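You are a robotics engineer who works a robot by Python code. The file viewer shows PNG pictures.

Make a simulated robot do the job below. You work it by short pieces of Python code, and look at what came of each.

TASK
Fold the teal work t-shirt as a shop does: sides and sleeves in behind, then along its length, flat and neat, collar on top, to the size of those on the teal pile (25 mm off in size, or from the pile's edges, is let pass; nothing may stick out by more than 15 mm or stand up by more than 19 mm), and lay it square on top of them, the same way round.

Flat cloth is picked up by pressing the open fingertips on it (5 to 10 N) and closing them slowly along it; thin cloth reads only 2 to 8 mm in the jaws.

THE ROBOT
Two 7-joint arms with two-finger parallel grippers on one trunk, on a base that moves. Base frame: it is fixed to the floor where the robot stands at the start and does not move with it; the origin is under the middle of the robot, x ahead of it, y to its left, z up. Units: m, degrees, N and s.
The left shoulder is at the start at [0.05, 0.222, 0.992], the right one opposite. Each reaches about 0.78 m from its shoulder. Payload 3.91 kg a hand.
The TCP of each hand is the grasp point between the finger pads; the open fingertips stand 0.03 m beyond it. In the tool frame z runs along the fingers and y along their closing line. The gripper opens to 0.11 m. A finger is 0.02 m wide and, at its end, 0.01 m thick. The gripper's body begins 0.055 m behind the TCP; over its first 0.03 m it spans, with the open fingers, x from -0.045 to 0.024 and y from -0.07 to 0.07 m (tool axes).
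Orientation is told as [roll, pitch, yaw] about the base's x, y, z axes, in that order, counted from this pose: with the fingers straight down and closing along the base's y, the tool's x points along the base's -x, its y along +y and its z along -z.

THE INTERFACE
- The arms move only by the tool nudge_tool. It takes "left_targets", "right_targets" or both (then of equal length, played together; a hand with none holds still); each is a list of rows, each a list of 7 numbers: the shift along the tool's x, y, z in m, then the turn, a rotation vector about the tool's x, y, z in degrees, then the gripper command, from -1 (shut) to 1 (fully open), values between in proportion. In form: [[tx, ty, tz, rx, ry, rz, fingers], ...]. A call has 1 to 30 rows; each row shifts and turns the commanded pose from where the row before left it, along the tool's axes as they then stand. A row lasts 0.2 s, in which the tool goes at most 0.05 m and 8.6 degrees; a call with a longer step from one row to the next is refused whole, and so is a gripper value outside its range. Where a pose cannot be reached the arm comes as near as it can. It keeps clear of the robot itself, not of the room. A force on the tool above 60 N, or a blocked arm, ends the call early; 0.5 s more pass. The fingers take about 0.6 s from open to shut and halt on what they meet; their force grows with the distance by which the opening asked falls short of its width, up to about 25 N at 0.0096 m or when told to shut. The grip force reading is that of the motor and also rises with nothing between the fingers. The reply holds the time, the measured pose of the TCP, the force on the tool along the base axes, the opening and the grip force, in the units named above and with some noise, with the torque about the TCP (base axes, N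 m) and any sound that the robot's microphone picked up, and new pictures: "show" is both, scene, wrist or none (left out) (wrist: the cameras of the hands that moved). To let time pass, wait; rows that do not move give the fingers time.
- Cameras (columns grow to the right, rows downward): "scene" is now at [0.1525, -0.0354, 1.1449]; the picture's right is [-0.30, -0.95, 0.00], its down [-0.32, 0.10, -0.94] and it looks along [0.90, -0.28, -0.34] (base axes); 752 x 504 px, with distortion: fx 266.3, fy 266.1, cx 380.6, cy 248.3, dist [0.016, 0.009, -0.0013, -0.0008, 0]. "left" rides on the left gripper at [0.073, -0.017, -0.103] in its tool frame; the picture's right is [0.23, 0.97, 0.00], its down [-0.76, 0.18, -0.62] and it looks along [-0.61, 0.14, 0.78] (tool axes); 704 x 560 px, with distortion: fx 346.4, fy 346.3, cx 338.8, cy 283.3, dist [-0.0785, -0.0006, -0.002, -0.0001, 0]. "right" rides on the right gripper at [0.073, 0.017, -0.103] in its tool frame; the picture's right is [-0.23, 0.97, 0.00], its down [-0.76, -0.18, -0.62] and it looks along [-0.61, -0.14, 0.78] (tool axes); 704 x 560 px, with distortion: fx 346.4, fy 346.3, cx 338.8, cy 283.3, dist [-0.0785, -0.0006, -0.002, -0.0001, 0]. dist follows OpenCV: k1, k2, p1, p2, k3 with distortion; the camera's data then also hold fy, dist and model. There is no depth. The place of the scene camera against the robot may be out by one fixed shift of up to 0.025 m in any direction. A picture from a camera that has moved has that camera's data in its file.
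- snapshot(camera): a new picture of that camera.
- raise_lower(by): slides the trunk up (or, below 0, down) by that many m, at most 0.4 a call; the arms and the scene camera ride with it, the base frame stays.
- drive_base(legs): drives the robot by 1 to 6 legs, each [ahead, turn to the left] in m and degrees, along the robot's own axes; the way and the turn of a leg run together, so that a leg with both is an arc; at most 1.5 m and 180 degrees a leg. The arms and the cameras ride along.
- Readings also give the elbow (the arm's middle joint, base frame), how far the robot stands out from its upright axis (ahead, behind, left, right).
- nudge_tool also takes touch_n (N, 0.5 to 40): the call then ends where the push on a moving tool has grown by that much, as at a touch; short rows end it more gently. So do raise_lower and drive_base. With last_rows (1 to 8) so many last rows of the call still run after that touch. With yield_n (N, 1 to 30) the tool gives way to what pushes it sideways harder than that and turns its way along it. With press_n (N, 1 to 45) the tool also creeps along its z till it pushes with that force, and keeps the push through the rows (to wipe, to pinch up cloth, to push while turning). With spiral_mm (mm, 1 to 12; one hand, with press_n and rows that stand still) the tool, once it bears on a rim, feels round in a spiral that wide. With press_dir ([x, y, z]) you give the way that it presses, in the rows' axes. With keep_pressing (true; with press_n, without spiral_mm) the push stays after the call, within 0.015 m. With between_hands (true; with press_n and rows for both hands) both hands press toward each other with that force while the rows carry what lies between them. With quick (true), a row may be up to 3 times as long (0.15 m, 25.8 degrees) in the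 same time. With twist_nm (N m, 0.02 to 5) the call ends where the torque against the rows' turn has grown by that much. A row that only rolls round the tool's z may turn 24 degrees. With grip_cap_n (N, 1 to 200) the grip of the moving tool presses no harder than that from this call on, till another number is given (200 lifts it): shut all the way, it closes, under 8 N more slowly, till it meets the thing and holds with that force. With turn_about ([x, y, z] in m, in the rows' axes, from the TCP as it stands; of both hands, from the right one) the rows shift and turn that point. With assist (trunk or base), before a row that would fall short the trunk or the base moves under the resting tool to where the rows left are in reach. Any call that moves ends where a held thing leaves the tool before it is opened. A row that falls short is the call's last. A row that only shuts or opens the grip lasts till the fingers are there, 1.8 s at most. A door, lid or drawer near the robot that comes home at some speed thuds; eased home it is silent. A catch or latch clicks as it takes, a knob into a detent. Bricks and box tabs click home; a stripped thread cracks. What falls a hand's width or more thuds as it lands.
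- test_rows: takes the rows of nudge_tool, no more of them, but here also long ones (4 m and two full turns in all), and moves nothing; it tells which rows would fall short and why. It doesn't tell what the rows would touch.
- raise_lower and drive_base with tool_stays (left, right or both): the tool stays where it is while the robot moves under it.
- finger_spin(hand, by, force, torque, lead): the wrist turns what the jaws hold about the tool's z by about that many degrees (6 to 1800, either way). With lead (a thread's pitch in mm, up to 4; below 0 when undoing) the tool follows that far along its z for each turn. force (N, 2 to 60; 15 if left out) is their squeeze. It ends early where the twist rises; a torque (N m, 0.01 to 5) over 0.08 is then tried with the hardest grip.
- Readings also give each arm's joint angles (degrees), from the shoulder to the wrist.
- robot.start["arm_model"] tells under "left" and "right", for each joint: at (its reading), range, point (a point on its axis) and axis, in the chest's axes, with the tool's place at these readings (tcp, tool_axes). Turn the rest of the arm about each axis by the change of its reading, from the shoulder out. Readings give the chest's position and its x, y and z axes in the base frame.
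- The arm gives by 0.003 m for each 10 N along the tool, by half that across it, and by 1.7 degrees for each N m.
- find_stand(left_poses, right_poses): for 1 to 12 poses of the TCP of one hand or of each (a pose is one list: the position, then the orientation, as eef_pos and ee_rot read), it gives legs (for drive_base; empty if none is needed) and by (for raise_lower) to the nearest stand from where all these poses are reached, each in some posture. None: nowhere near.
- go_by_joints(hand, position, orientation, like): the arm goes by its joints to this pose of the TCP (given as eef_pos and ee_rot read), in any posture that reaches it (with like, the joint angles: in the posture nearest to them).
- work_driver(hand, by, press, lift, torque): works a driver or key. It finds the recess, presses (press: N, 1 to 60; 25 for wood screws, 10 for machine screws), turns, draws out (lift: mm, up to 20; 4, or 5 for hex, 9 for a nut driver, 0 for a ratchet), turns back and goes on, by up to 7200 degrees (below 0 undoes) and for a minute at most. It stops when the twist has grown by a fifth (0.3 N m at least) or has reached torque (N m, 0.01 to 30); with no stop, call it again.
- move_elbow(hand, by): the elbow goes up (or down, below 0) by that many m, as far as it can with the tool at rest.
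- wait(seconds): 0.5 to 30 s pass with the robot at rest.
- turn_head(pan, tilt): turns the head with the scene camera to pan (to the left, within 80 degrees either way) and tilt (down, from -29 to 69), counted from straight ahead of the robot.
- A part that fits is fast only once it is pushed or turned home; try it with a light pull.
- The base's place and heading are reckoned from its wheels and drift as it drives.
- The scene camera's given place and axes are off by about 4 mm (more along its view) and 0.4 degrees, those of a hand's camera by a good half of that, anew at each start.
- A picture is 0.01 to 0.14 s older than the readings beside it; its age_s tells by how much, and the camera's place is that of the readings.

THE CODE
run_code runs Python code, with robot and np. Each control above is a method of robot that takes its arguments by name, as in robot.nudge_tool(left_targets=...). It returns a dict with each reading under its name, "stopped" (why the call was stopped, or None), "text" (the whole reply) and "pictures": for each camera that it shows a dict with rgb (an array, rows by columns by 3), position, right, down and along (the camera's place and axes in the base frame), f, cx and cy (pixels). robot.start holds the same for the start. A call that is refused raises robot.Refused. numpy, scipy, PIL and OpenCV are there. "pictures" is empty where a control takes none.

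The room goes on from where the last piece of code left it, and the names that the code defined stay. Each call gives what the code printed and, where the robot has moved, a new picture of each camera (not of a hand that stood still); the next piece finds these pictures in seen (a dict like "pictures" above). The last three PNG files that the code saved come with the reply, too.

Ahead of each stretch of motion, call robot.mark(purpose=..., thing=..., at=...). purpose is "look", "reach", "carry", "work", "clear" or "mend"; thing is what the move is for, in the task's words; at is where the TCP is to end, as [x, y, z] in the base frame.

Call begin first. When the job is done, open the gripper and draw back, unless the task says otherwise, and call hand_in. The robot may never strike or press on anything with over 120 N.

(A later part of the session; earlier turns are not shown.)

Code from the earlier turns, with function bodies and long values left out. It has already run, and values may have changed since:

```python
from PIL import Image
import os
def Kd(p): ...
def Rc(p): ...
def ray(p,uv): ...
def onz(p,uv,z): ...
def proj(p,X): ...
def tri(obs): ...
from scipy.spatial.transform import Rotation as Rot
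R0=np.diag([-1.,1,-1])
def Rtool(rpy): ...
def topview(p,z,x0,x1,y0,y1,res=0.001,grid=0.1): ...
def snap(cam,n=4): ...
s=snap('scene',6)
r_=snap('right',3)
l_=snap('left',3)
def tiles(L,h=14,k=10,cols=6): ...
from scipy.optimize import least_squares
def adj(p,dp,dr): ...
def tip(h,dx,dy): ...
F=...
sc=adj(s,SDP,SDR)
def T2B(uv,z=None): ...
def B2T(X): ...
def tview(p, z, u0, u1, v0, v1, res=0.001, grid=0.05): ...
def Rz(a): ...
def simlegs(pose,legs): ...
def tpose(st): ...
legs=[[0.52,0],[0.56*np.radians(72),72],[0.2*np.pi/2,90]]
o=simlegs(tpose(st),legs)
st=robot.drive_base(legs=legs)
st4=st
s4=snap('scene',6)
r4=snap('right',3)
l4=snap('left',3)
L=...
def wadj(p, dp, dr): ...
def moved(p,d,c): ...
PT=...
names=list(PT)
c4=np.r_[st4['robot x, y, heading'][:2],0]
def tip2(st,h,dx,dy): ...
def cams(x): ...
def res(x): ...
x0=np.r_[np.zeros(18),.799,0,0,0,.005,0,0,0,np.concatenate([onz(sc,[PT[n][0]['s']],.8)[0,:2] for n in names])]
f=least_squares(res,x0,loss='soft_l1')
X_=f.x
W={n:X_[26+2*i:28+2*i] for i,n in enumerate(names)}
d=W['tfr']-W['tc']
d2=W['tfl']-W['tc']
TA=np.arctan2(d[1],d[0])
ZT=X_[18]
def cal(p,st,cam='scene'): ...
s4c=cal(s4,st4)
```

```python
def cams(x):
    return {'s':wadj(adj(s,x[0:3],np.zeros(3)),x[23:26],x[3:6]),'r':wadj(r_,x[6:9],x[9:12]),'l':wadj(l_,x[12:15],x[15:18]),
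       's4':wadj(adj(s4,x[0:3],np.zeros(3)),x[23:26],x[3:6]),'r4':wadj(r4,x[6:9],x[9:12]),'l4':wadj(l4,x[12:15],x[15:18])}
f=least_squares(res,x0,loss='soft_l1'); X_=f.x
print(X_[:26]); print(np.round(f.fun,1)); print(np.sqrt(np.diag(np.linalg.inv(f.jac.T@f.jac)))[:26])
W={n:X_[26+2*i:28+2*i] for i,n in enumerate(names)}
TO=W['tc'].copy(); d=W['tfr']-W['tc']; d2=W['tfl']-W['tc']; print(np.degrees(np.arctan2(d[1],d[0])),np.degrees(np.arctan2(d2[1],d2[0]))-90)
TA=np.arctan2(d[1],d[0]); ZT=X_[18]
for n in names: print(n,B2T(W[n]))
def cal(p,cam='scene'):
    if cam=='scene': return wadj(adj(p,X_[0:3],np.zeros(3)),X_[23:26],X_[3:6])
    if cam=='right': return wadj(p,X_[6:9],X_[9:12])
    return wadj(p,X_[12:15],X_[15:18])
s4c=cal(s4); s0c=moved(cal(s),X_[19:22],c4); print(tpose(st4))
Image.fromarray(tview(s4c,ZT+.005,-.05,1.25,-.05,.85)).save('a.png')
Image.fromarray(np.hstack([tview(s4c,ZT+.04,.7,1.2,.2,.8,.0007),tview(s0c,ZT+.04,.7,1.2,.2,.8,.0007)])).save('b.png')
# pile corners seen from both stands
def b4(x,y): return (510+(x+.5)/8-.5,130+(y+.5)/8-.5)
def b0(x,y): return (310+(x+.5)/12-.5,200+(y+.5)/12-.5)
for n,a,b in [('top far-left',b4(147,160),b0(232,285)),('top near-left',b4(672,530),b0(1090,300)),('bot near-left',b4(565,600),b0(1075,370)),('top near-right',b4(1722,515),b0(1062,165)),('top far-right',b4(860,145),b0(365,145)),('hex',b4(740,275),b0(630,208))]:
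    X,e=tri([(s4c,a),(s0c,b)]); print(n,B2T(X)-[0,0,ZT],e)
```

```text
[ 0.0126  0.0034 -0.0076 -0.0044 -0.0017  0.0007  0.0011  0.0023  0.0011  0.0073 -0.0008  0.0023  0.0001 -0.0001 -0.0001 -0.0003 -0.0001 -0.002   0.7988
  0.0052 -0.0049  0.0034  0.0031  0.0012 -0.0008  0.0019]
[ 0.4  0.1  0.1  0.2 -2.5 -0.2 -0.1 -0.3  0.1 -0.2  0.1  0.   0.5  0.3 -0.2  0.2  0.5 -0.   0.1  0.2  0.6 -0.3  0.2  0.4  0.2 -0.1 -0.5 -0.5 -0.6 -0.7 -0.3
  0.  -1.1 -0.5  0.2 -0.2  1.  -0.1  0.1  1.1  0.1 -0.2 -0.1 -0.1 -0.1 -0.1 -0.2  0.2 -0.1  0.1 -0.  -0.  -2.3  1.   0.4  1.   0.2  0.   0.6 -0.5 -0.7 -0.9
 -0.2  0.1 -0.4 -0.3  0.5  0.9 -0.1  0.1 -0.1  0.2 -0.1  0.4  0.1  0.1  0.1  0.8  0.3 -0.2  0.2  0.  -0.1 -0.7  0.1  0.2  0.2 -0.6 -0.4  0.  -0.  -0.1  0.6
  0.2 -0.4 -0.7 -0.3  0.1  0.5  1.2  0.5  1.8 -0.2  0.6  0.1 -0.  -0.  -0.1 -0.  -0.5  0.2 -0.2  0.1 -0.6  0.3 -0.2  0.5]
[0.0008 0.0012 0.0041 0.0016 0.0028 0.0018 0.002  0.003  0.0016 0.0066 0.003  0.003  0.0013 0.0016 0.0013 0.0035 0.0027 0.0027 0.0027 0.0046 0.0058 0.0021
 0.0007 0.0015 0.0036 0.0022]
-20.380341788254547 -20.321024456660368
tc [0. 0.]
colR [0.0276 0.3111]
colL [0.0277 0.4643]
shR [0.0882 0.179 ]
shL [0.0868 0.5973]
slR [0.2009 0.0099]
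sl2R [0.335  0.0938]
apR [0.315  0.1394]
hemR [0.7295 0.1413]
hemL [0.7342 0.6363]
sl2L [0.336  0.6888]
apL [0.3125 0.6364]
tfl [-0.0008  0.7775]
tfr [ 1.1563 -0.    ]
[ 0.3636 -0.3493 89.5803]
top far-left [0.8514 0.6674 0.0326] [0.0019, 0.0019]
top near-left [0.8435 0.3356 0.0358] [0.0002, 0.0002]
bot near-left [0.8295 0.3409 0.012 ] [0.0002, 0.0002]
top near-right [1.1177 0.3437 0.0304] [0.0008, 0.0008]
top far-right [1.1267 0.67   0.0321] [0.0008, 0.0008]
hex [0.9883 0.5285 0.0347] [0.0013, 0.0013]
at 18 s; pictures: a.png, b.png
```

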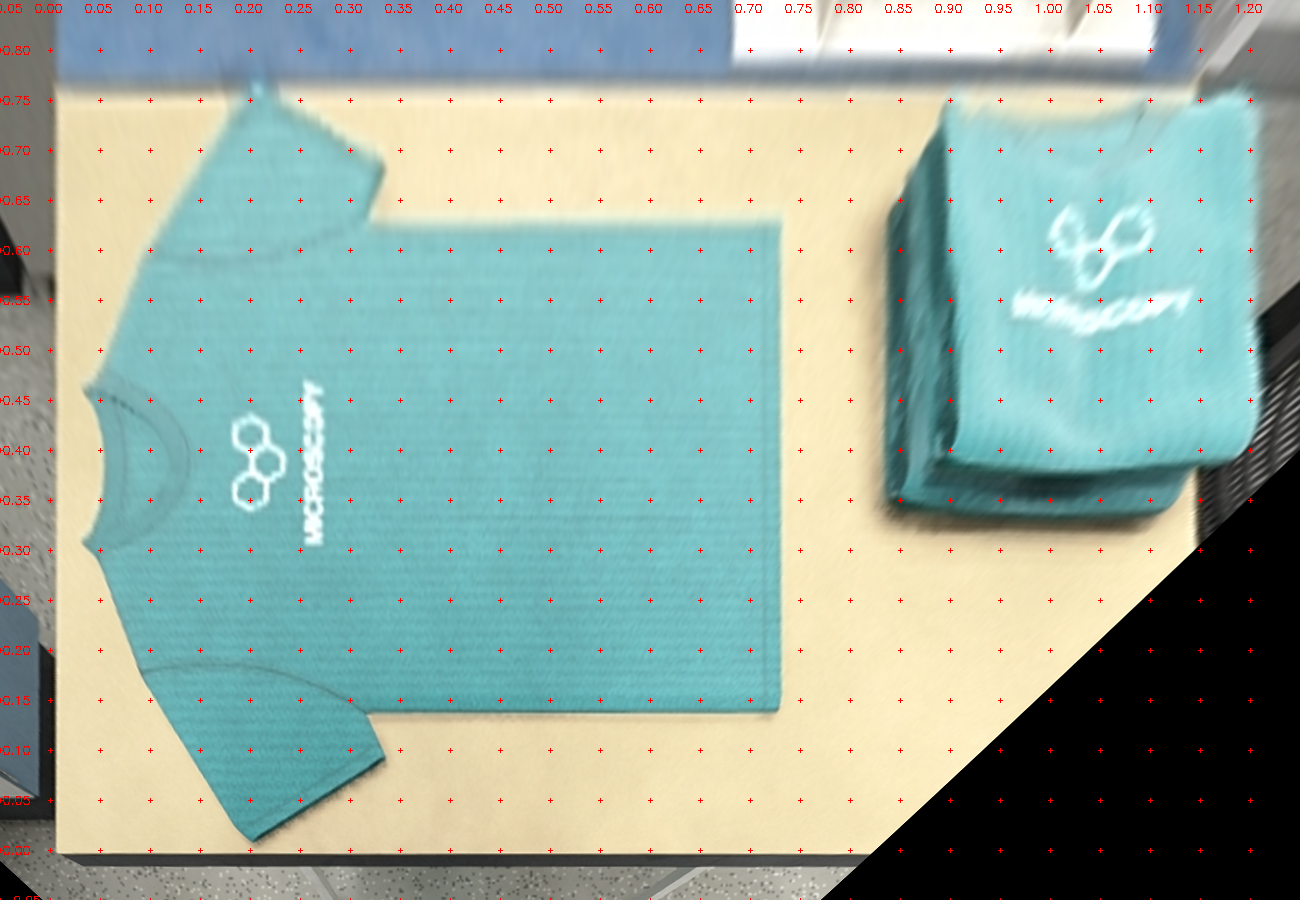

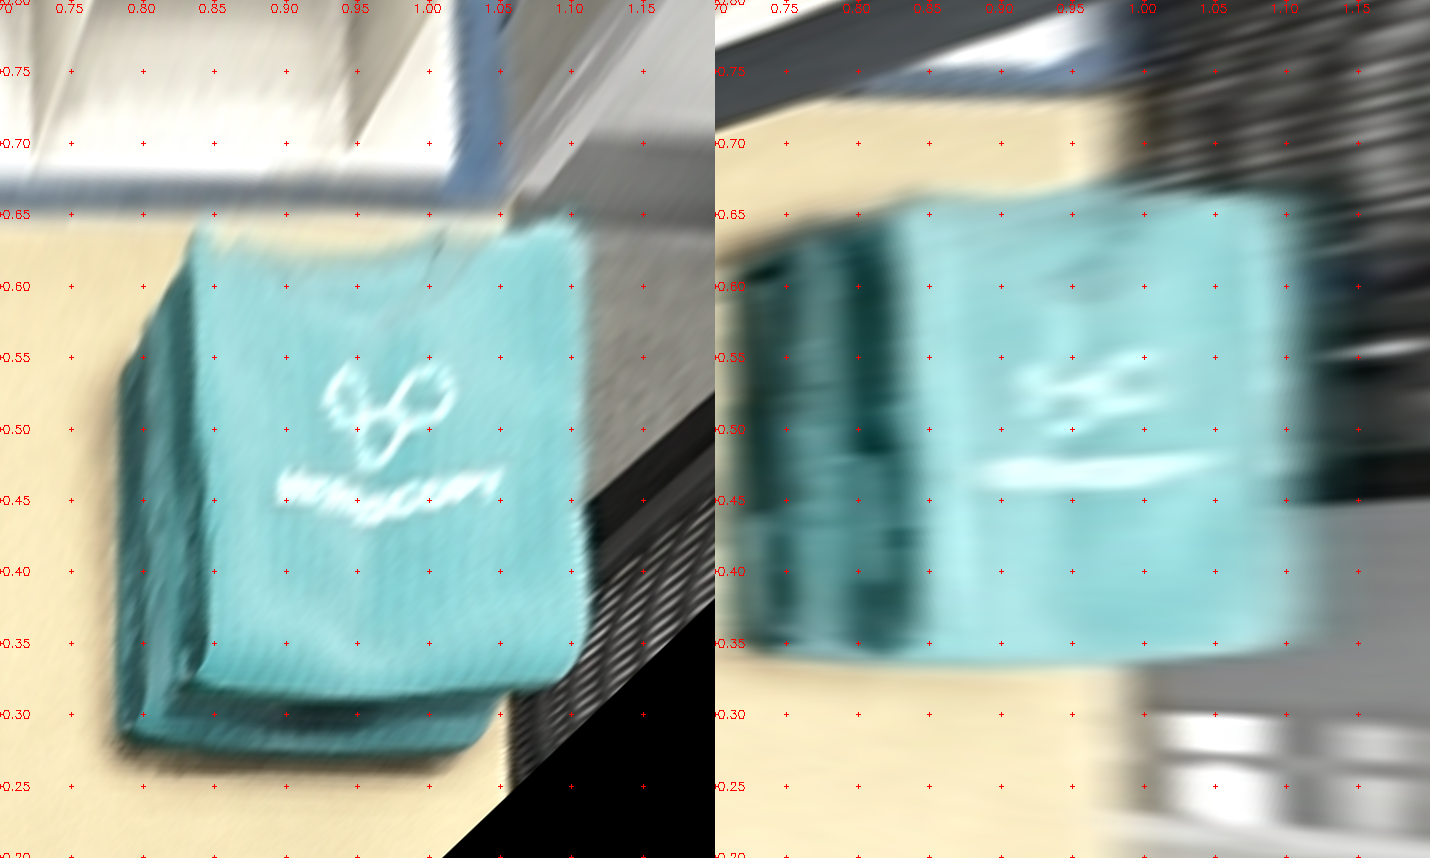

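```python
robot.mark(purpose="reach",thing="teal work t-shirt",at=list(T2B([0.71,0.25],0.95)))
st=robot.raise_lower(by=0.12)
st=robot.turn_head(pan=0,tilt=64)
print(st['text'])
```

```text
t: 21.4
left_eef_pos: [0.7299, -0.512, 1.1749]
left_ee_rot: [0.0, 0.0, 69.5]
left_force: [0.9, -0.1, -0.2]
left_torque: [0.05, 0.0, -0.05]
left_width: 0.11
left_gripper_force: 0.0
left_joint angles: [134.3, 4.8, -114.5, 60.9, -42.9, 97.2, -130.7]
left_elbow: [0.468, -0.623, 1.314]
right_eef_pos: [1.0036, -0.7445, 1.2411]
right_ee_rot: [0.0, -0.1, 69.4]
right_force: [-1.4, -1.3, 0.0]
right_torque: [0.09, -0.3, -0.31]
right_width: 0.11
right_gripper_force: 0.2
right_joint angles: [-8.4, 134.9, 37.7, 89.8, -42.8, 108.4, -153.1]
right_elbow: [1.02, -1.013, 1.326]
trunk travel left (down, up): [-0.354, 0.128]
robot x, y, heading: [0.5836, -0.9551, 69.2]
stands out: [0.51, 0.29, 0.3, 0.5]
chest position: [0.5881, -0.9553, 1.112]
chest axes: [[0.3513, 0.9363, 0.0], [-0.9363, 0.3513, 0.0], [0.0, 0.0, 1.0]]
head pan, tilt: [-0.1, 64.0]
at 21 s; pictures: scene, right, left
```

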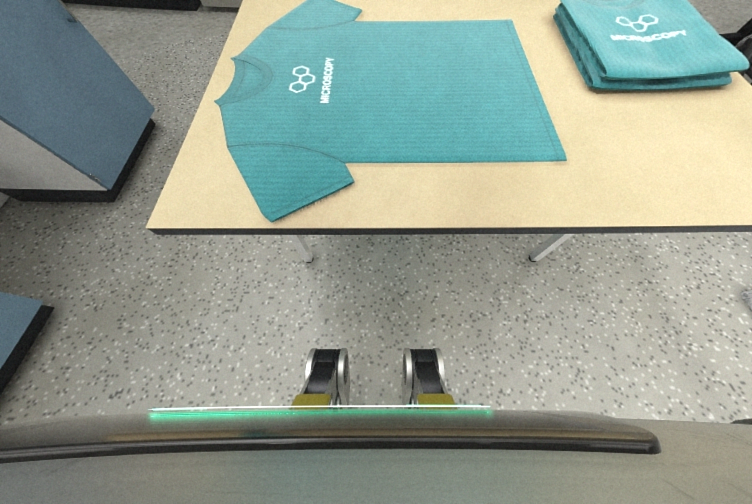

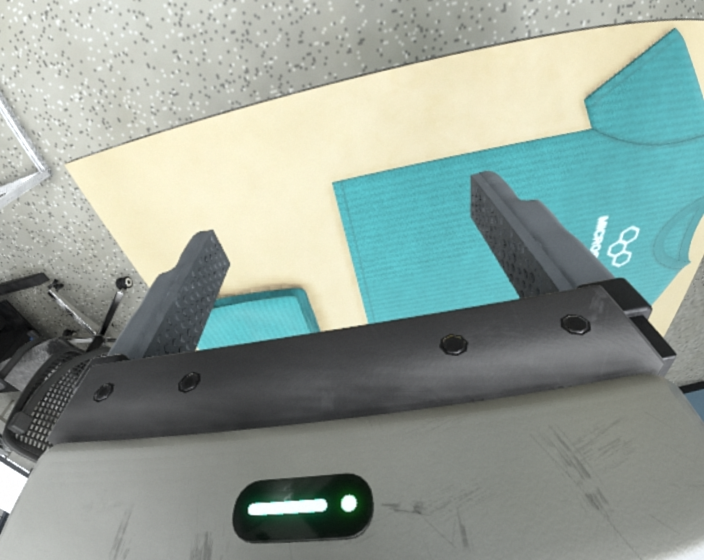

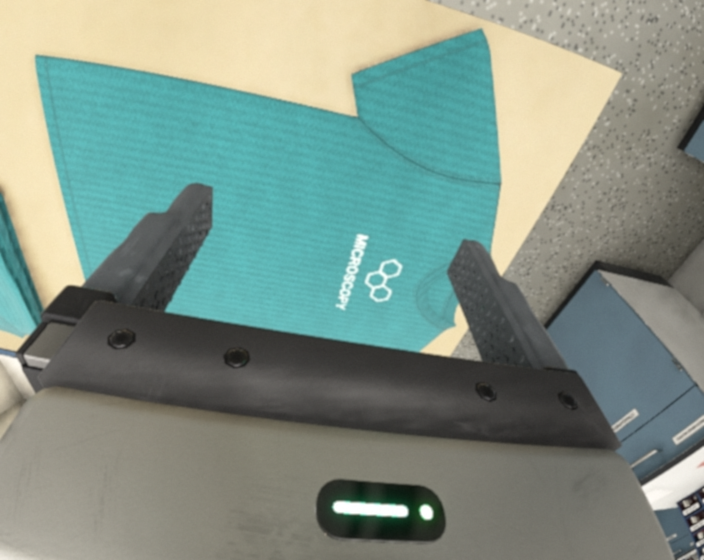

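```python
st5=st; s5=cal(snap('scene',6))
print(B2T(s5['position']),tpose(st))
for z in (1.1,0.9,0.8): print(z,B2T(onz(s5,[(380,408),(0,424),(751,420)],z)))
print('wheel',B2T(onz(s5,[(325,349),(425,349)],0.07)))
print('legs',B2T(onz(s5,[(309,261),(534,260)],0.0)))
Image.fromarray(tview(s5,ZT+.003,-.05,1.25,-.05,.85)).save('a.png')
AM=robot.start['arm_model']
def fk(h,q):
    m=AM[h]; R=np.eye(3); t=np.zeros(3); pts=[]
    for i in range(7):
        p=np.array(m['point'][i]); a=np.array(m['axis'][i]); a=a/np.linalg.norm(a)
        pts.append(R@p+t)
        Ri=Rot.from_rotvec(a*np.radians(q[i]-m['at'][i])).as_matrix()
        t=t+R@(p-Ri@p); R=R@Ri
    return R@np.array(m['tcp'])+t, R@np.array(m['tool_axes']).T, pts
def ik(h,p,R,q0,w=0.0005):
    rg=np.array(AM[h]['range'])
    def e(q):
        a,b,_=fk(h,q); return np.r_[(a-p)*100,Rot.from_matrix(b@R.T).as_rotvec()*20,(q-q0)*w]
    f=least_squares(e,np.clip(q0,rg[:,0]+.1,rg[:,1]-.1),bounds=(rg[:,0],rg[:,1]))
    return f.x,np.linalg.norm(f.fun[:3])/100,np.degrees(np.linalg.norm(f.fun[3:6])/20)
for h in ('left','right'):
    print(fk(h,st[h+'_joint angles'])[0], (np.array(st[h+'_eef_pos'])-st['chest position'])@np.array(st['chest axes']).T)
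import shutil; print(shutil.which('gcc'),os.cpu_count())
```

```text
[ 0.3803 -0.2252  1.1782] [ 0.3637 -0.3492 89.5803]
1.1 [[ 0.3803 -0.2315  1.1   ]
 [ 0.2919 -0.2321  1.1   ]
 [ 0.4682 -0.2324  1.1   ]]
0.9 [[ 0.3803 -0.2475  0.9   ]
 [ 0.0657 -0.2498  0.9   ]
 [ 0.6927 -0.2509  0.9   ]]
0.8 [[ 0.3802 -0.2555  0.8   ]
 [-0.0473 -0.2586  0.8   ]
 [ 0.805  -0.2602  0.8   ]]
wheel [[ 0.1662 -0.1158  0.07  ]
 [ 0.5564 -0.1179  0.07  ]]
legs [[0.0405 0.2895 0.    ]
 [1.123  0.2903 0.    ]]
[0.4647 0.0228 0.0629] [0.4649 0.023  0.0629]
[ 0.3435 -0.3153  0.1288] [ 0.3433 -0.315   0.1291]
None 2
at 21 s; pictures: a.png
```

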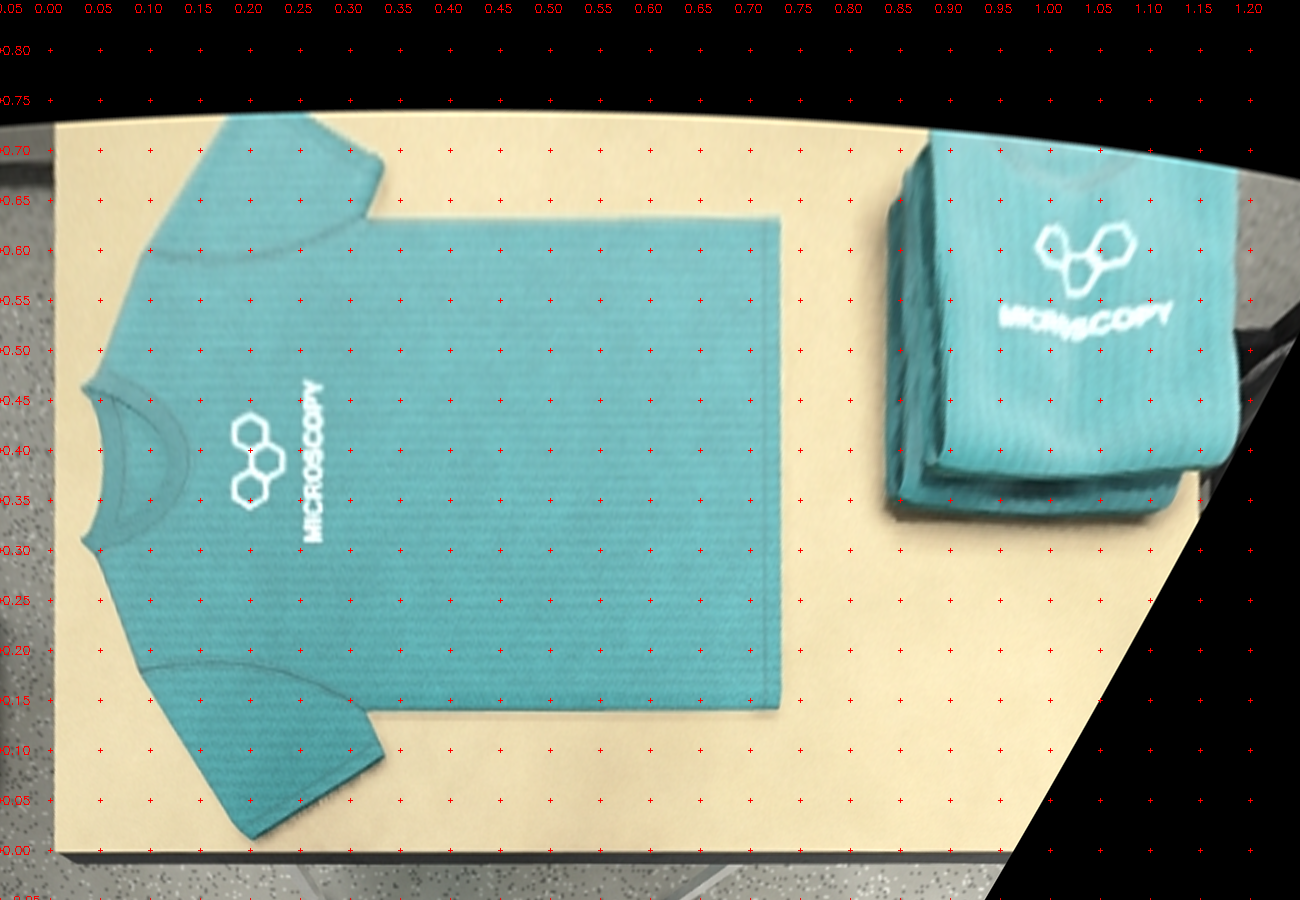

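```python
from scipy.interpolate import PchipInterpolator
def Rx(a): return Rot.from_euler('x',a,degrees=True).as_matrix()
def Ry(a): return Rot.from_euler('y',a,degrees=True).as_matrix()
def pose(u,v,h,yaw,tv=0,tu=0):
    # fingertip point (u,v,h above table), yaw in table frame, lean of fingers toward +v and +u
    R=Rz(np.degrees(TA))@Rx(tv)@Ry(-tu)@Rz(yaw)@R0
    return T2B([u,v],ZT+h)-0.03*R[:,2],R
def cur(st,h): return np.array(st[h+'_eef_pos']),Rtool(st[h+'_ee_rot'])
def tipT(st,h):
    p,R=cur(st,h); return B2T(p+.03*R[:,2])-[0,0,ZT]
def g(w): return float(np.clip(2*w/.11-1,-1,1))
def rows_from(p,R,poses,ws):
    out=[]
    for (p2,R2),w in zip(poses,ws):
        out.append([float(a) for a in np.r_[R.T@(p2-p),Rot.from_matrix(R.T@R2).as_rotvec(degrees=True)]]+[g(w)]); p,R=p2,R2
    return out
def ease(n,a=.2):
    t=(np.arange(n)+.5)/n; v=np.minimum(1,np.minimum(t/a,(1-t)/a)+.08); return np.cumsum(v)/v.sum()
def spline(keys,n,ts=None,a=.2):
    K=np.array(keys,float)
    if ts is None:
        d=np.linalg.norm(np.diff(K[:,:3],axis=0),axis=1)+.003*np.abs(np.diff(K[:,3:6],axis=0)).max(1)+1e-4; ts=np.r_[0,np.cumsum(d)]
    ts=np.array(ts,float); ts=ts/ts[-1]
    return PchipInterpolator(ts,K)(np.minimum(ease(n,a),1))
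def keyrows(st,h,S):
    return rows_from(*cur(st,h),[pose(*k[:6]) for k in S],S[:,6])
def chestpose(P,stand,zc):
    Rb=Rz(np.degrees(TA)+stand[2]); o=T2B(stand[:2],zc)
    return Rb.T@(P[0]-o),Rb.T@P[1]
def check(h,S,stand,zc,q,every=1):
    for i,k in enumerate(S):
        q,ep,er=ik(h,*chestpose(pose(*k[:6]),stand,zc),np.array(q,float))
        if i%every==0 or i==len(S)-1 or ep>.002 or er>1: print(h[0],np.round(k[:6],3),np.round(q),round(ep,3),round(er,1))
    return q
def brief(st):
    print('t',st['t'],'stopped',st['stopped'],'stand',tpose(st),'chest z',st['chest position'][2])
    for h in ('left','right'):
        print(h,'tip',tipT(st,h),'F',Rz(-np.degrees(TA))@st[h+'_force'],'w',st[h+'_width'],st[h+'_gripper_force'],st[h+'_joint angles'])
    ex=[l for l in st['text'].split('\n') if not l.startswith(('t:','left_','right_','trunk','robot x','stands','chest','head'))]
    if ex: print(ex)
for h,u,yaw in (('left',.09,180),('right',.712,0)):
    t=tipT(st,h)
    S=spline([[*t,90,0,0,.11],[u,.25,.0,yaw,0,0,.05]],8); q=check(h,S,(.364,-.28,89.6),1.112,st[h+'_joint angles'],4)
    S=spline([[u,.25,0,yaw,0,0,0],[u,.3,.15,yaw,8,0,0],[u,.37,.26,yaw,20,0,0],[u,.22,.13,yaw,28,0,0],[u,.08,.012,yaw,40,0,0]],16); q=check(h,S,(.364,-.28,89.6),1.112,q,3)
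```

```text
l [ 0.332  0.125  0.326 95.206  0.     0.   ] [ 141.   13. -115.   83.  -40.   89. -116.] 0.0 0.0
l [  0.18    0.203   0.122 148.265   0.      0.   ] [ 128.   26. -143.   92.  -52.   61.  -81.] 0.0 0.0
l [  0.09   0.25   0.   180.     0.     0.  ] [ 109.   30. -147.   75.  -55.   53.  -66.] 0.0 0.0
l [  0.09    0.253   0.013 180.      0.43    0.   ] [ 111.   30. -147.   75.  -54.   54.  -66.] 0.0 0.0
l [  0.09    0.292   0.131 180.      6.665   0.   ] [ 122.   30. -144.   71.  -52.   63.  -68.] 0.0 0.0
l [  0.09    0.369   0.259 180.     19.309   0.   ] [ 124.   23. -138.   49.  -50.   70.  -77.] 0.0 0.0
l [  0.09    0.265   0.169 180.     25.851   0.   ] [ 138.   42. -147.  101.  -78.   47.  -44.] 0.0 0.0
l [  0.09    0.142   0.063 180.     34.087   0.   ] [ 126.   69. -147.  135. -135.   54.   -8.] 0.0 0.0
l [  0.09    0.08    0.012 180.     40.      0.   ] [ -10.   76.  -24.  144. -164.   64.  -20.] 0.0 0.0
r [ 0.686  0.009  0.388 84.794  0.     0.   ] [   2.  127.   34.  104.  -43.  109. -142.] 0.0 0.0
r [ 0.702  0.16   0.145 31.735  0.     0.   ] [-36. 135.  21.  99. -55.  65. -98.] 0.0 0.0
r [0.712 0.25  0.    0.    0.    0.   ] [-66. 147.  22.  74. -46.  48. -79.] 0.01 2.1
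r [0.712 0.253 0.013 0.    0.43  0.   ] [-66. 147.  24.  72. -46.  51. -79.] 0.006 1.2
r [0.712 0.292 0.131 0.    6.665 0.   ] [-58. 147.  30.  65. -47.  63. -80.] 0.0 0.0
r [ 0.712  0.369  0.259  0.    19.309  0.   ] [-66. 147.  69.  44. -74.  79. -82.] 0.003 0.8
r [ 0.712  0.265  0.169  0.    25.851  0.   ] [-62. 119.  63.  95. -91.  65. -56.] 0.0 0.0
r [ 0.712  0.142  0.063  0.    34.087  0.   ] [ -66.   92.   50.  129. -127.   54.  -37.] 0.0 0.0
r [ 0.712  0.08   0.012  0.    40.     0.   ] [ -66.   77.   34.  138. -155.   46.  -29.] 0.0 0.0
at 21 s; pictures: none, as the robot has not moved
```

```python
def margin(h,q):
    rg=np.array(AM[h]['range']); return np.minimum(q-rg[:,0],rg[:,1]-q).min()
def ikm(h,p,R,q0,w=0.002):
    rg=np.array(AM[h]['range']); mid=rg.mean(1); hw=(rg[:,1]-rg[:,0])/2
    def e(q):
        a,b,_=fk(h,q); return np.r_[(a-p)*300,Rot.from_matrix(b@R.T).as_rotvec()*60,(q-q0)*w,.3*((q-mid)/hw)**3]
    f=least_squares(e,np.clip(q0,rg[:,0]+.1,rg[:,1]-.1),bounds=(rg[:,0],rg[:,1]))
    return f.x,np.linalg.norm(f.fun[:3])/300,np.degrees(np.linalg.norm(f.fun[3:6])/60)
def check2(h,S,stand,zc,q,every=1):
    for i,k in enumerate(S):
        q,ep,er=ikm(h,*chestpose(pose(*k[:6]),stand,zc),np.array(q,float))
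        if i%every==0 or i==len(S)-1 or ep>.002 or er>1: print(h[0],np.round(k[:6],3),np.round(q),round(ep,3),round(er,1),'elbow',np.round(fk(h,q)[2][3],2))
    return q
for h,u,yaws in (('left',.09,(180,0)),('right',.712,(0,180))):
  for yaw in yaws:
    S=spline([[u,.25,0,yaw,0,0,0],[u,.3,.15,yaw,8,0,0],[u,.37,.26,yaw,20,0,0],[u,.22,.13,yaw,28,0,0],[u,.08,.012,yaw,40,0,0]],13)
    best=min((ikm(h,*chestpose(pose(*S[0,:6]),(.364,-.28,89.6),1.112),np.array([60,45,a,80,b,c,d])) for a in(-70,70) for b in (-60,60) for c in (-50,50) for d in (-90,90)),key=lambda r:r[1]*1e4+r[2]*10-margin(h,r[0]))
    q=check2(h,S,(.364,-.28,89.6),1.112,best[0],3)
```

```text
l [  0.09    0.254   0.018 180.      0.618   0.   ] [ 86.  43. -99.  75. -90.  78. -57.] 0.0 0.0 elbow [ 0.28  0.41 -0.02]
l [  0.09    0.313   0.175 180.      9.991   0.   ] [103.  39. -98.  66. -85.  86. -62.] 0.0 0.0 elbow [0.29 0.39 0.05]
l [  0.09    0.336   0.23  180.     23.254   0.   ] [107.  42. -95.  73. -92.  80. -58.] 0.0 0.0 elbow [0.27 0.41 0.07]
l [  0.09    0.169   0.086 180.     31.776   0.   ] [  78.   73.  -86.  129. -125.   70.  -28.] 0.0 0.0 elbow [ 0.15  0.5  -0.02]
l [  0.09    0.08    0.012 180.     40.      0.   ] [ -10.   76.  -24.  144. -164.   64.  -20.] 0.0 0.0 elbow [ 0.05  0.51 -0.08]
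l [0.09  0.254 0.018 0.    0.618 0.   ] [ 86.  43. -99.  75. -90.  78. 123.] 0.0 0.0 elbow [ 0.28  0.41 -0.02]
l [0.09  0.313 0.175 0.    9.991 0.   ] [103.  39. -98.  66. -85.  85. 118.] 0.0 0.0 elbow [0.29 0.39 0.05]
l [ 0.09   0.336  0.23   0.    23.254  0.   ] [107.  42. -95.  73. -92.  80. 122.] 0.0 0.0 elbow [0.27 0.41 0.07]
l [ 0.09   0.169  0.086  0.    31.776  0.   ] [  67.   73.  -74.  129. -126.   72.  150.] 0.0 0.0 elbow [ 0.15  0.5  -0.04]
l [ 0.09   0.08   0.012  0.    40.     0.   ] [ -23.   41.    1.  144. -162.   76.  123.] 0.0 0.0 elbow [-0.02  0.42 -0.21]
r [0.712 0.254 0.018 0.    0.618 0.   ] [ 85.  48. -97.  69. -89.  78. -69.] 0.0 0.0 elbow [ 0.26 -0.43 -0.02]
r [0.712 0.313 0.175 0.    9.991 0.   ] [102.  43. -97.  60. -86.  86. -73.] 0.0 0.0 elbow [ 0.28 -0.41  0.05]
r [ 0.712  0.336  0.23   0.    23.254  0.   ] [106.  47. -93.  67. -91.  80. -70.] 0.0 0.0 elbow [ 0.26 -0.43  0.06]
r [ 0.712  0.169  0.086  0.    31.776  0.   ] [  73.   83.  -80.  123. -118.   62.  -44.] 0.0 0.0 elbow [ 0.1  -0.52 -0.01]
r [ 0.712  0.08   0.012  0.    40.     0.   ] [  48.   97.  -86.  138. -162.   42.  -13.] 0.0 0.0 elbow [ 0.04 -0.52  0.01]
r [  0.712   0.254   0.018 180.      0.618   0.   ] [ 85.  48. -97.  69. -89.  78. 111.] 0.0 0.0 elbow [ 0.26 -0.43 -0.02]
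r [  0.712   0.313   0.175 180.      9.991   0.   ] [102.  43. -97.  60. -86.  86. 107.] 0.0 0.0 elbow [ 0.28 -0.41  0.05]
r [  0.712   0.336   0.23  180.     23.254   0.   ] [106.  47. -93.  67. -91.  80. 110.] 0.0 0.0 elbow [ 0.26 -0.43  0.06]
r [  0.712   0.169   0.086 180.     31.776   0.   ] [  69.   83.  -77.  123. -118.   62.  136.] 0.0 0.0 elbow [ 0.1  -0.52 -0.02]
r [  0.712   0.08    0.012 180.     40.      0.   ] [  64.   97. -101.  138. -161.   43.  164.] 0.0 0.0 elbow [ 0.03 -0.52  0.  ]
at 21 s; pictures: none, as the robot has not moved
```

```python
from scipy.spatial.transform import Rotation as Rot
def rpy(R): return [float(a) for a in Rot.from_matrix(R@R0.T).as_euler('xyz',degrees=True)]
def mk(purpose,thing,P): robot.mark(purpose=purpose,thing=thing,at=[float(a) for a in P[0]])
mk("reach","teal work t-shirt, near fold line",pose(.712,.25,0,0))
st=robot.drive_base(legs=[[0.04,0]])
P=pose(.712,.245,.15,0)
st=robot.go_by_joints(hand='right',position=[float(a) for a in P[0]],orientation=rpy(P[1]),like=[98,46,-97,65,-87,84,-71])
brief(st)
SL=spline([[*tipT(st,'left'),90,0,0,.11],[.12,.235,.12,170,0,0,.055],[.09,.25,.03,180,0,0,.05]],18)
SR=spline([[*tipT(st,'right'),0,0,0,.11],[.712,.25,.03,0,0,0,.05]],18)
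print(robot.test_rows(left_targets=keyrows(st,'left',SL),right_targets=keyrows(st,'right',SR)))
```

```text
t 27.1 stopped None stand [ 0.3674 -0.3068 89.9803] chest z 1.1116
left tip [0.3464 0.1577 0.3461] F [-0.209   0.5624 -0.3   ] w 0.11 0.3 [134.4, 4.7, -114.7, 60.7, -42.7, 97.3, -130.9]
right tip [0.7125 0.2449 0.1501] F [-3.3506 -1.0314 -1.2   ] w 0.11 0.1 [99.5, 44.2, -95.7, 62.9, -84.4, 94.0, -71.6]
{'stopped': None, 'text': 'every row is in reach', 'every row is in reach': '', 'pictures': {}}
at 27 s; pictures: scene, right, left
```

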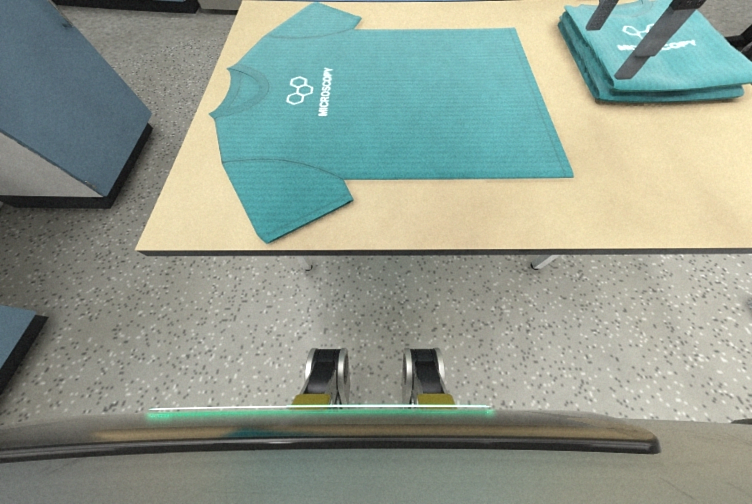

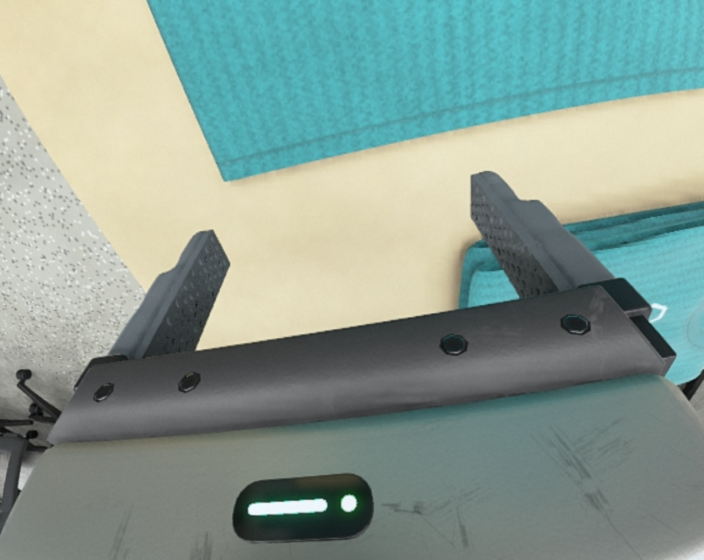

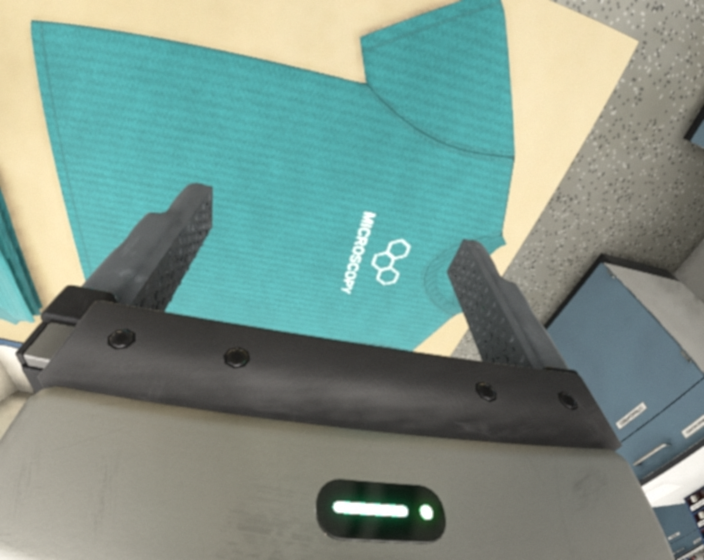

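```python
r6=cal(seen['right'],'right'); st6=st
print('hem corner',B2T(onz(r6,[(224,182)],ZT+.003)))
Image.fromarray(tview(r6,ZT+.03,.7,1.2,.2,.8,.0007)).save('c.png')
st=robot.turn_head(pan=0,tilt=50)
st=robot.nudge_tool(left_targets=keyrows(st,'left',SL),right_targets=keyrows(st,'right',SR),show='both')
brief(st)
def wv(h,st,z=.003,p=None,d=.12):
    t=tipT(st,h); return tview(cal(p or st['pictures'][h],h),ZT+z,t[0]-d,t[0]+d,t[1]-d,t[1]+d,.0004,.02 if d<.1 else .05)
Image.fromarray(np.hstack([wv('left',st)[:599],wv('right',st)[:599]])).save('a.png')
```

```text
hem corner [[0.7325 0.1411 0.8018]]
t 32.3 stopped None stand [ 0.3674 -0.3068 89.9803] chest z 1.1128
left tip [0.0901 0.25   0.0301] F [ 0.8625 -1.1731 -1.4   ] w 0.051 0.1 [100.1, 34.4, -123.6, 65.5, -69.6, 68.8, -65.1]
right tip [0.7121 0.25   0.0304] F [-2.322  -1.5027 -0.2   ] w 0.0497 0.1 [86.7, 42.6, -97.5, 60.1, -87.1, 80.5, -72.8]
["left joints allow a turn about the tool's z of: [110.0, -240.0]", "right joints allow a turn about the tool's z of: [240.0, -100.0]"]
at 32 s; pictures: scene, right, left, c.png, a.png
```

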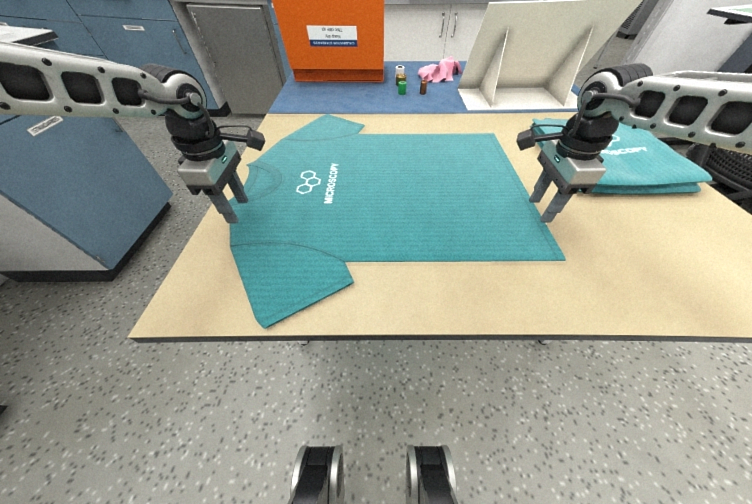

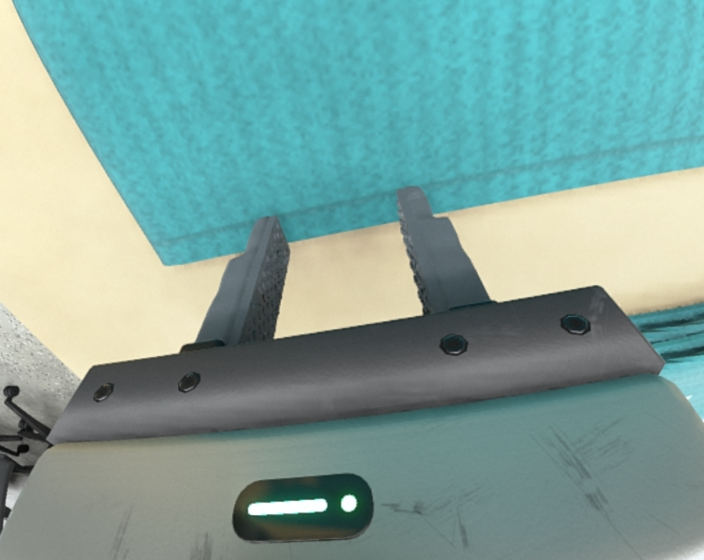

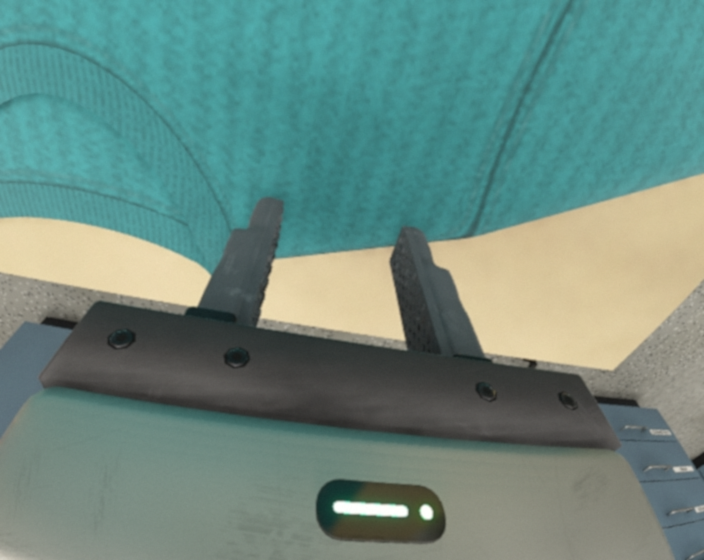

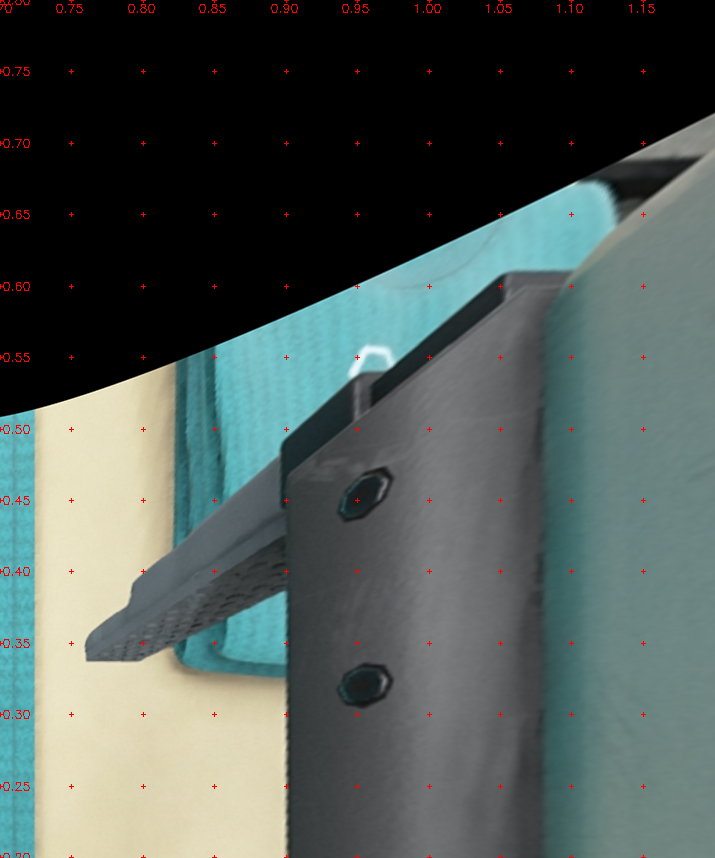

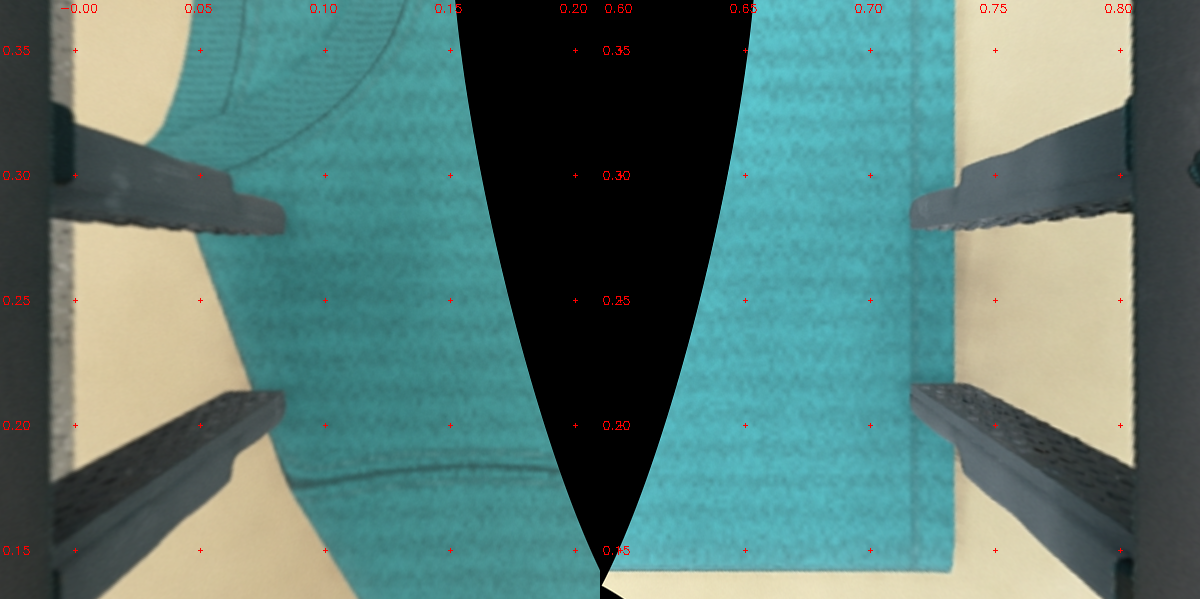

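```python
def still(w,n): return [[0,0,0,0,0,0,g(w)]]*n
d=[[0,0,.008,0,0,0,g(.05)],[0,0,.008,0,0,0,g(.05)],[0,0,.005,0,0,0,g(.05)]]
st=robot.nudge_tool(left_targets=d,right_targets=d); brief(st)
st=robot.nudge_tool(left_targets=still(.05,3),right_targets=still(.05,3),press_n=7); brief(st)
```

```text
t 33.4 stopped None stand [ 0.3674 -0.3068 89.9803] chest z 1.1128
left tip [0.09   0.2499 0.0091] F [ 0.5491 -0.3294  0.4   ] w 0.051 0.2 [97.5, 33.8, -123.7, 64.3, -70.2, 66.8, -65.4]
right tip [0.712  0.2496 0.0092] F [-1.3498 -1.2482 -0.3   ] w 0.0497 0.1 [84.4, 41.8, -97.7, 58.8, -87.5, 78.2, -73.2]
["left joints allow a turn about the tool's z of: [100.0, -240.0]", "right joints allow a turn about the tool's z of: [240.0, -100.0]"]
t 34.6 stopped None stand [ 0.3674 -0.3068 89.9803] chest z 1.113
left tip [0.0903 0.2504 0.0035] F [ 0.3268 -0.3053  5.5   ] w 0.0502 0.1 [96.6, 33.7, -123.6, 63.9, -70.5, 66.0, -65.4]
right tip [0.7121 0.2496 0.0039] F [-1.4113 -2.2312  8.1   ] w 0.0497 0.0 [83.7, 41.7, -97.7, 58.5, -87.8, 77.3, -73.3]
["left joints allow a turn about the tool's z of: [100.0, -240.0]", "right joints allow a turn about the tool's z of: [240.0, -90.0]"]
at 35 s; pictures: scene, right, left
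```

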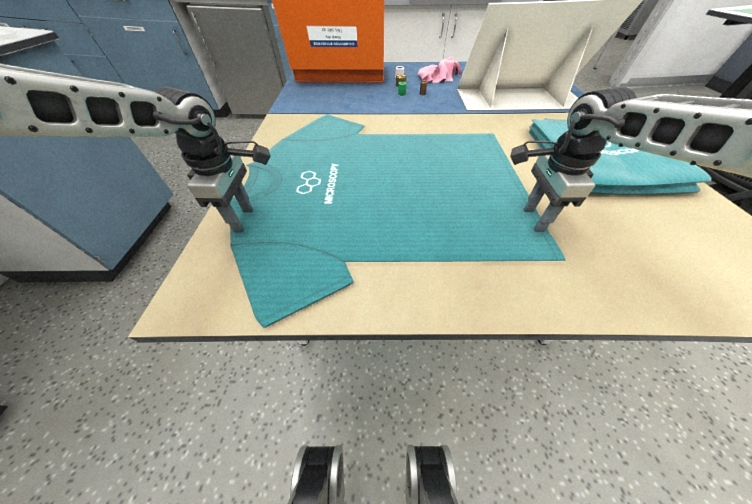

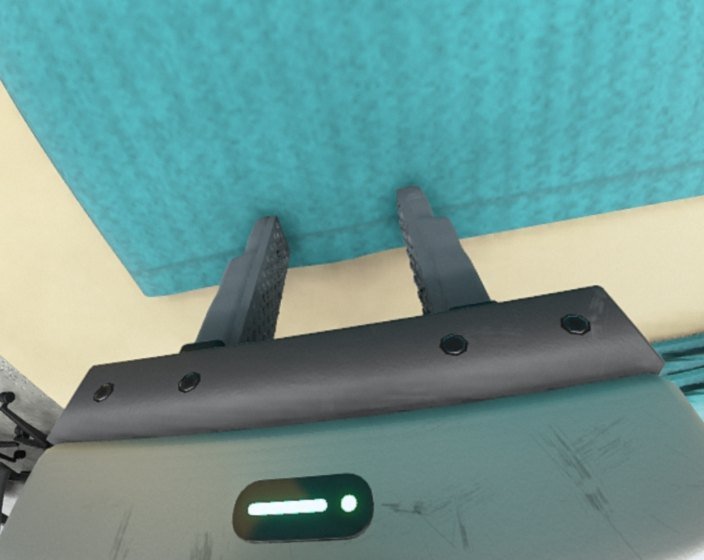

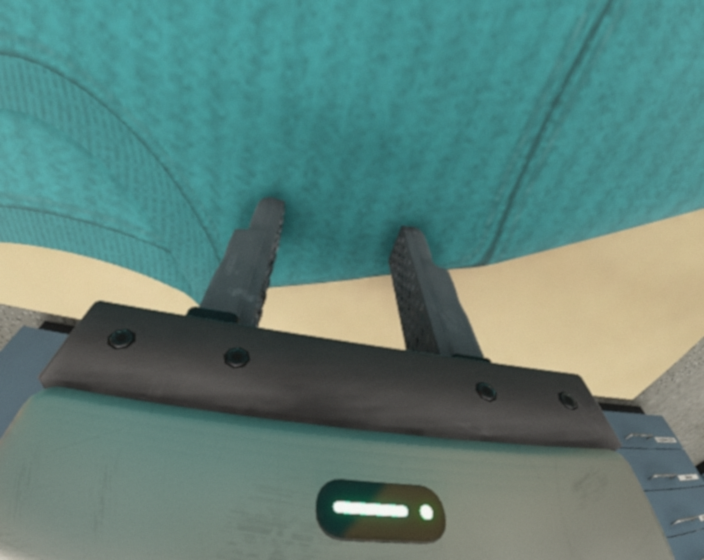

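```python
def closing(w0): return [[0,0,0,0,0,0,g(w)] for w in list(np.arange(w0-.005,.0135,-.005))+[.007,0,0,0]]
st=robot.nudge_tool(left_targets=closing(.05),right_targets=closing(.05),press_n=7); brief(st)
```

```text
t 58.4 stopped None stand [ 0.3674 -0.3068 89.9803] chest z 1.1128
left tip [0.0906 0.2508 0.0035] F [1.2105 1.6232 6.6   ] w 0.0084 2.9 [96.5, 34.0, -123.1, 64.3, -71.0, 65.7, -64.9]
right tip [0.712  0.2502 0.004 ] F [-1.0579 -1.4598  6.9   ] w 0.0077 3.0 [83.5, 41.9, -97.4, 58.9, -88.0, 77.0, -73.2]
["left joints allow a turn about the tool's z of: [100.0, -240.0]", "right joints allow a turn about the tool's z of: [240.0, -90.0]"]
at 58 s; pictures: scene, right, left
```

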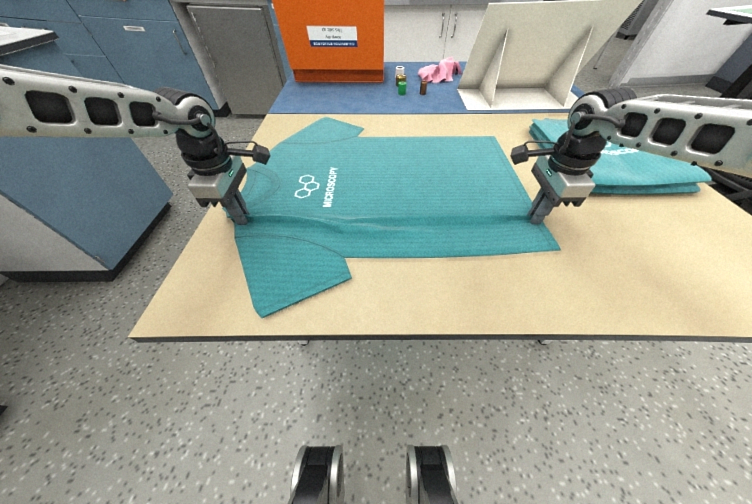

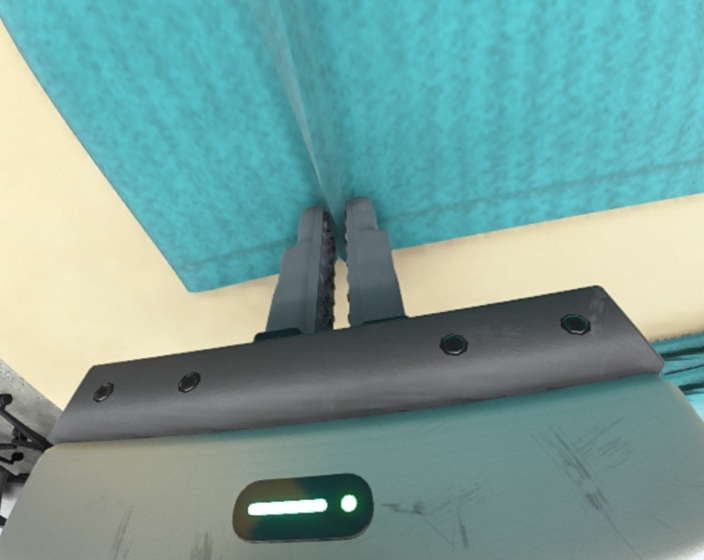

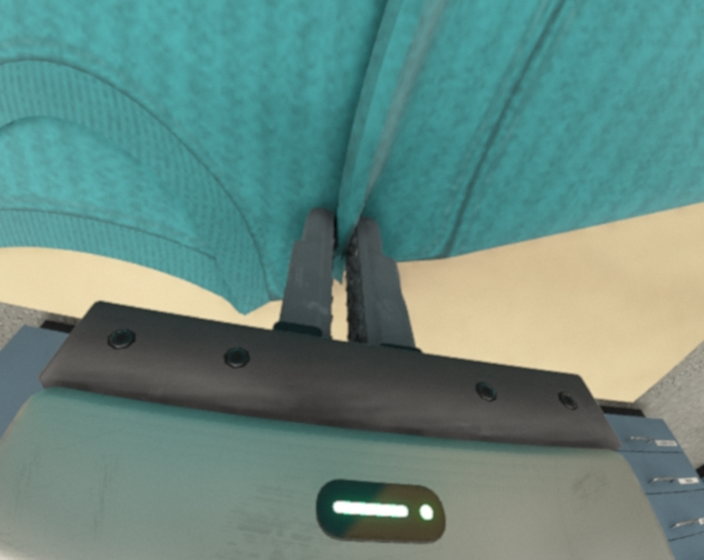

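```python
print(st['text'])
x=robot.snapshot(camera='left'); print([k for k in x.keys()]); print(x.get('text'))
a=snap('left',2)['rgb'][140:360,230:450]; b=snap('right',2)['rgb'][140:360,230:450]
Image.fromarray(np.hstack([a,b])).resize((1760,880),Image.LANCZOS).save('a.png')
Image.fromarray(tview(cal(snap('scene',4)),ZT+.004,-.05,1.25,-.05,.85)).save('b.png')
```

```text
t: 58.4
left_eef_pos: [0.5363, -0.2978, 0.8323]
left_ee_rot: [-0.6, 0.3, 159.8]
left_force: [1.7, 1.1, 6.6]
left_mean force: [0.73, 0.0, 6.95]
left_torque: [0.03, -0.07, 0.08]
left_width: 0.0084
left_gripper_force: 2.9
left_joint angles: [96.5, 34.0, -123.1, 64.3, -71.0, 65.7, -64.9]
left_elbow: [0.359, -0.5, 1.131]
right_eef_pos: [1.1188, -0.5148, 0.8328]
right_ee_rot: [0.5, 0.1, -20.3]
right_force: [-1.5, -1.0, 6.9]
right_mean force: [-2.56, -1.31, 6.96]
right_torque: [-0.03, -0.21, -0.2]
right_width: 0.0077
right_gripper_force: 3.0
right_joint angles: [83.5, 41.9, -97.4, 58.9, -88.0, 77.0, -73.2]
right_elbow: [1.082, -0.795, 1.084]
left joints allow a turn about the tool's z of: [100.0, -240.0]
right joints allow a turn about the tool's z of: [240.0, -90.0]
trunk travel left (down, up): [-0.354, 0.128]
robot x, y, heading: [0.6019, -0.9167, 69.6]
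stands out: [0.61, 0.29, 0.45, 0.47]
chest position: [0.6019, -0.9183, 1.1128]
chest axes: [[0.351, 0.9364, 0.0012], [-0.9364, 0.351, -0.0001], [-0.0005, -0.0011, 1.0]]
head pan, tilt: [-0.1, 50.0]
['stopped', 'text', 'taken', 'pictures']
taken
at 58 s; pictures: a.png, b.png
```

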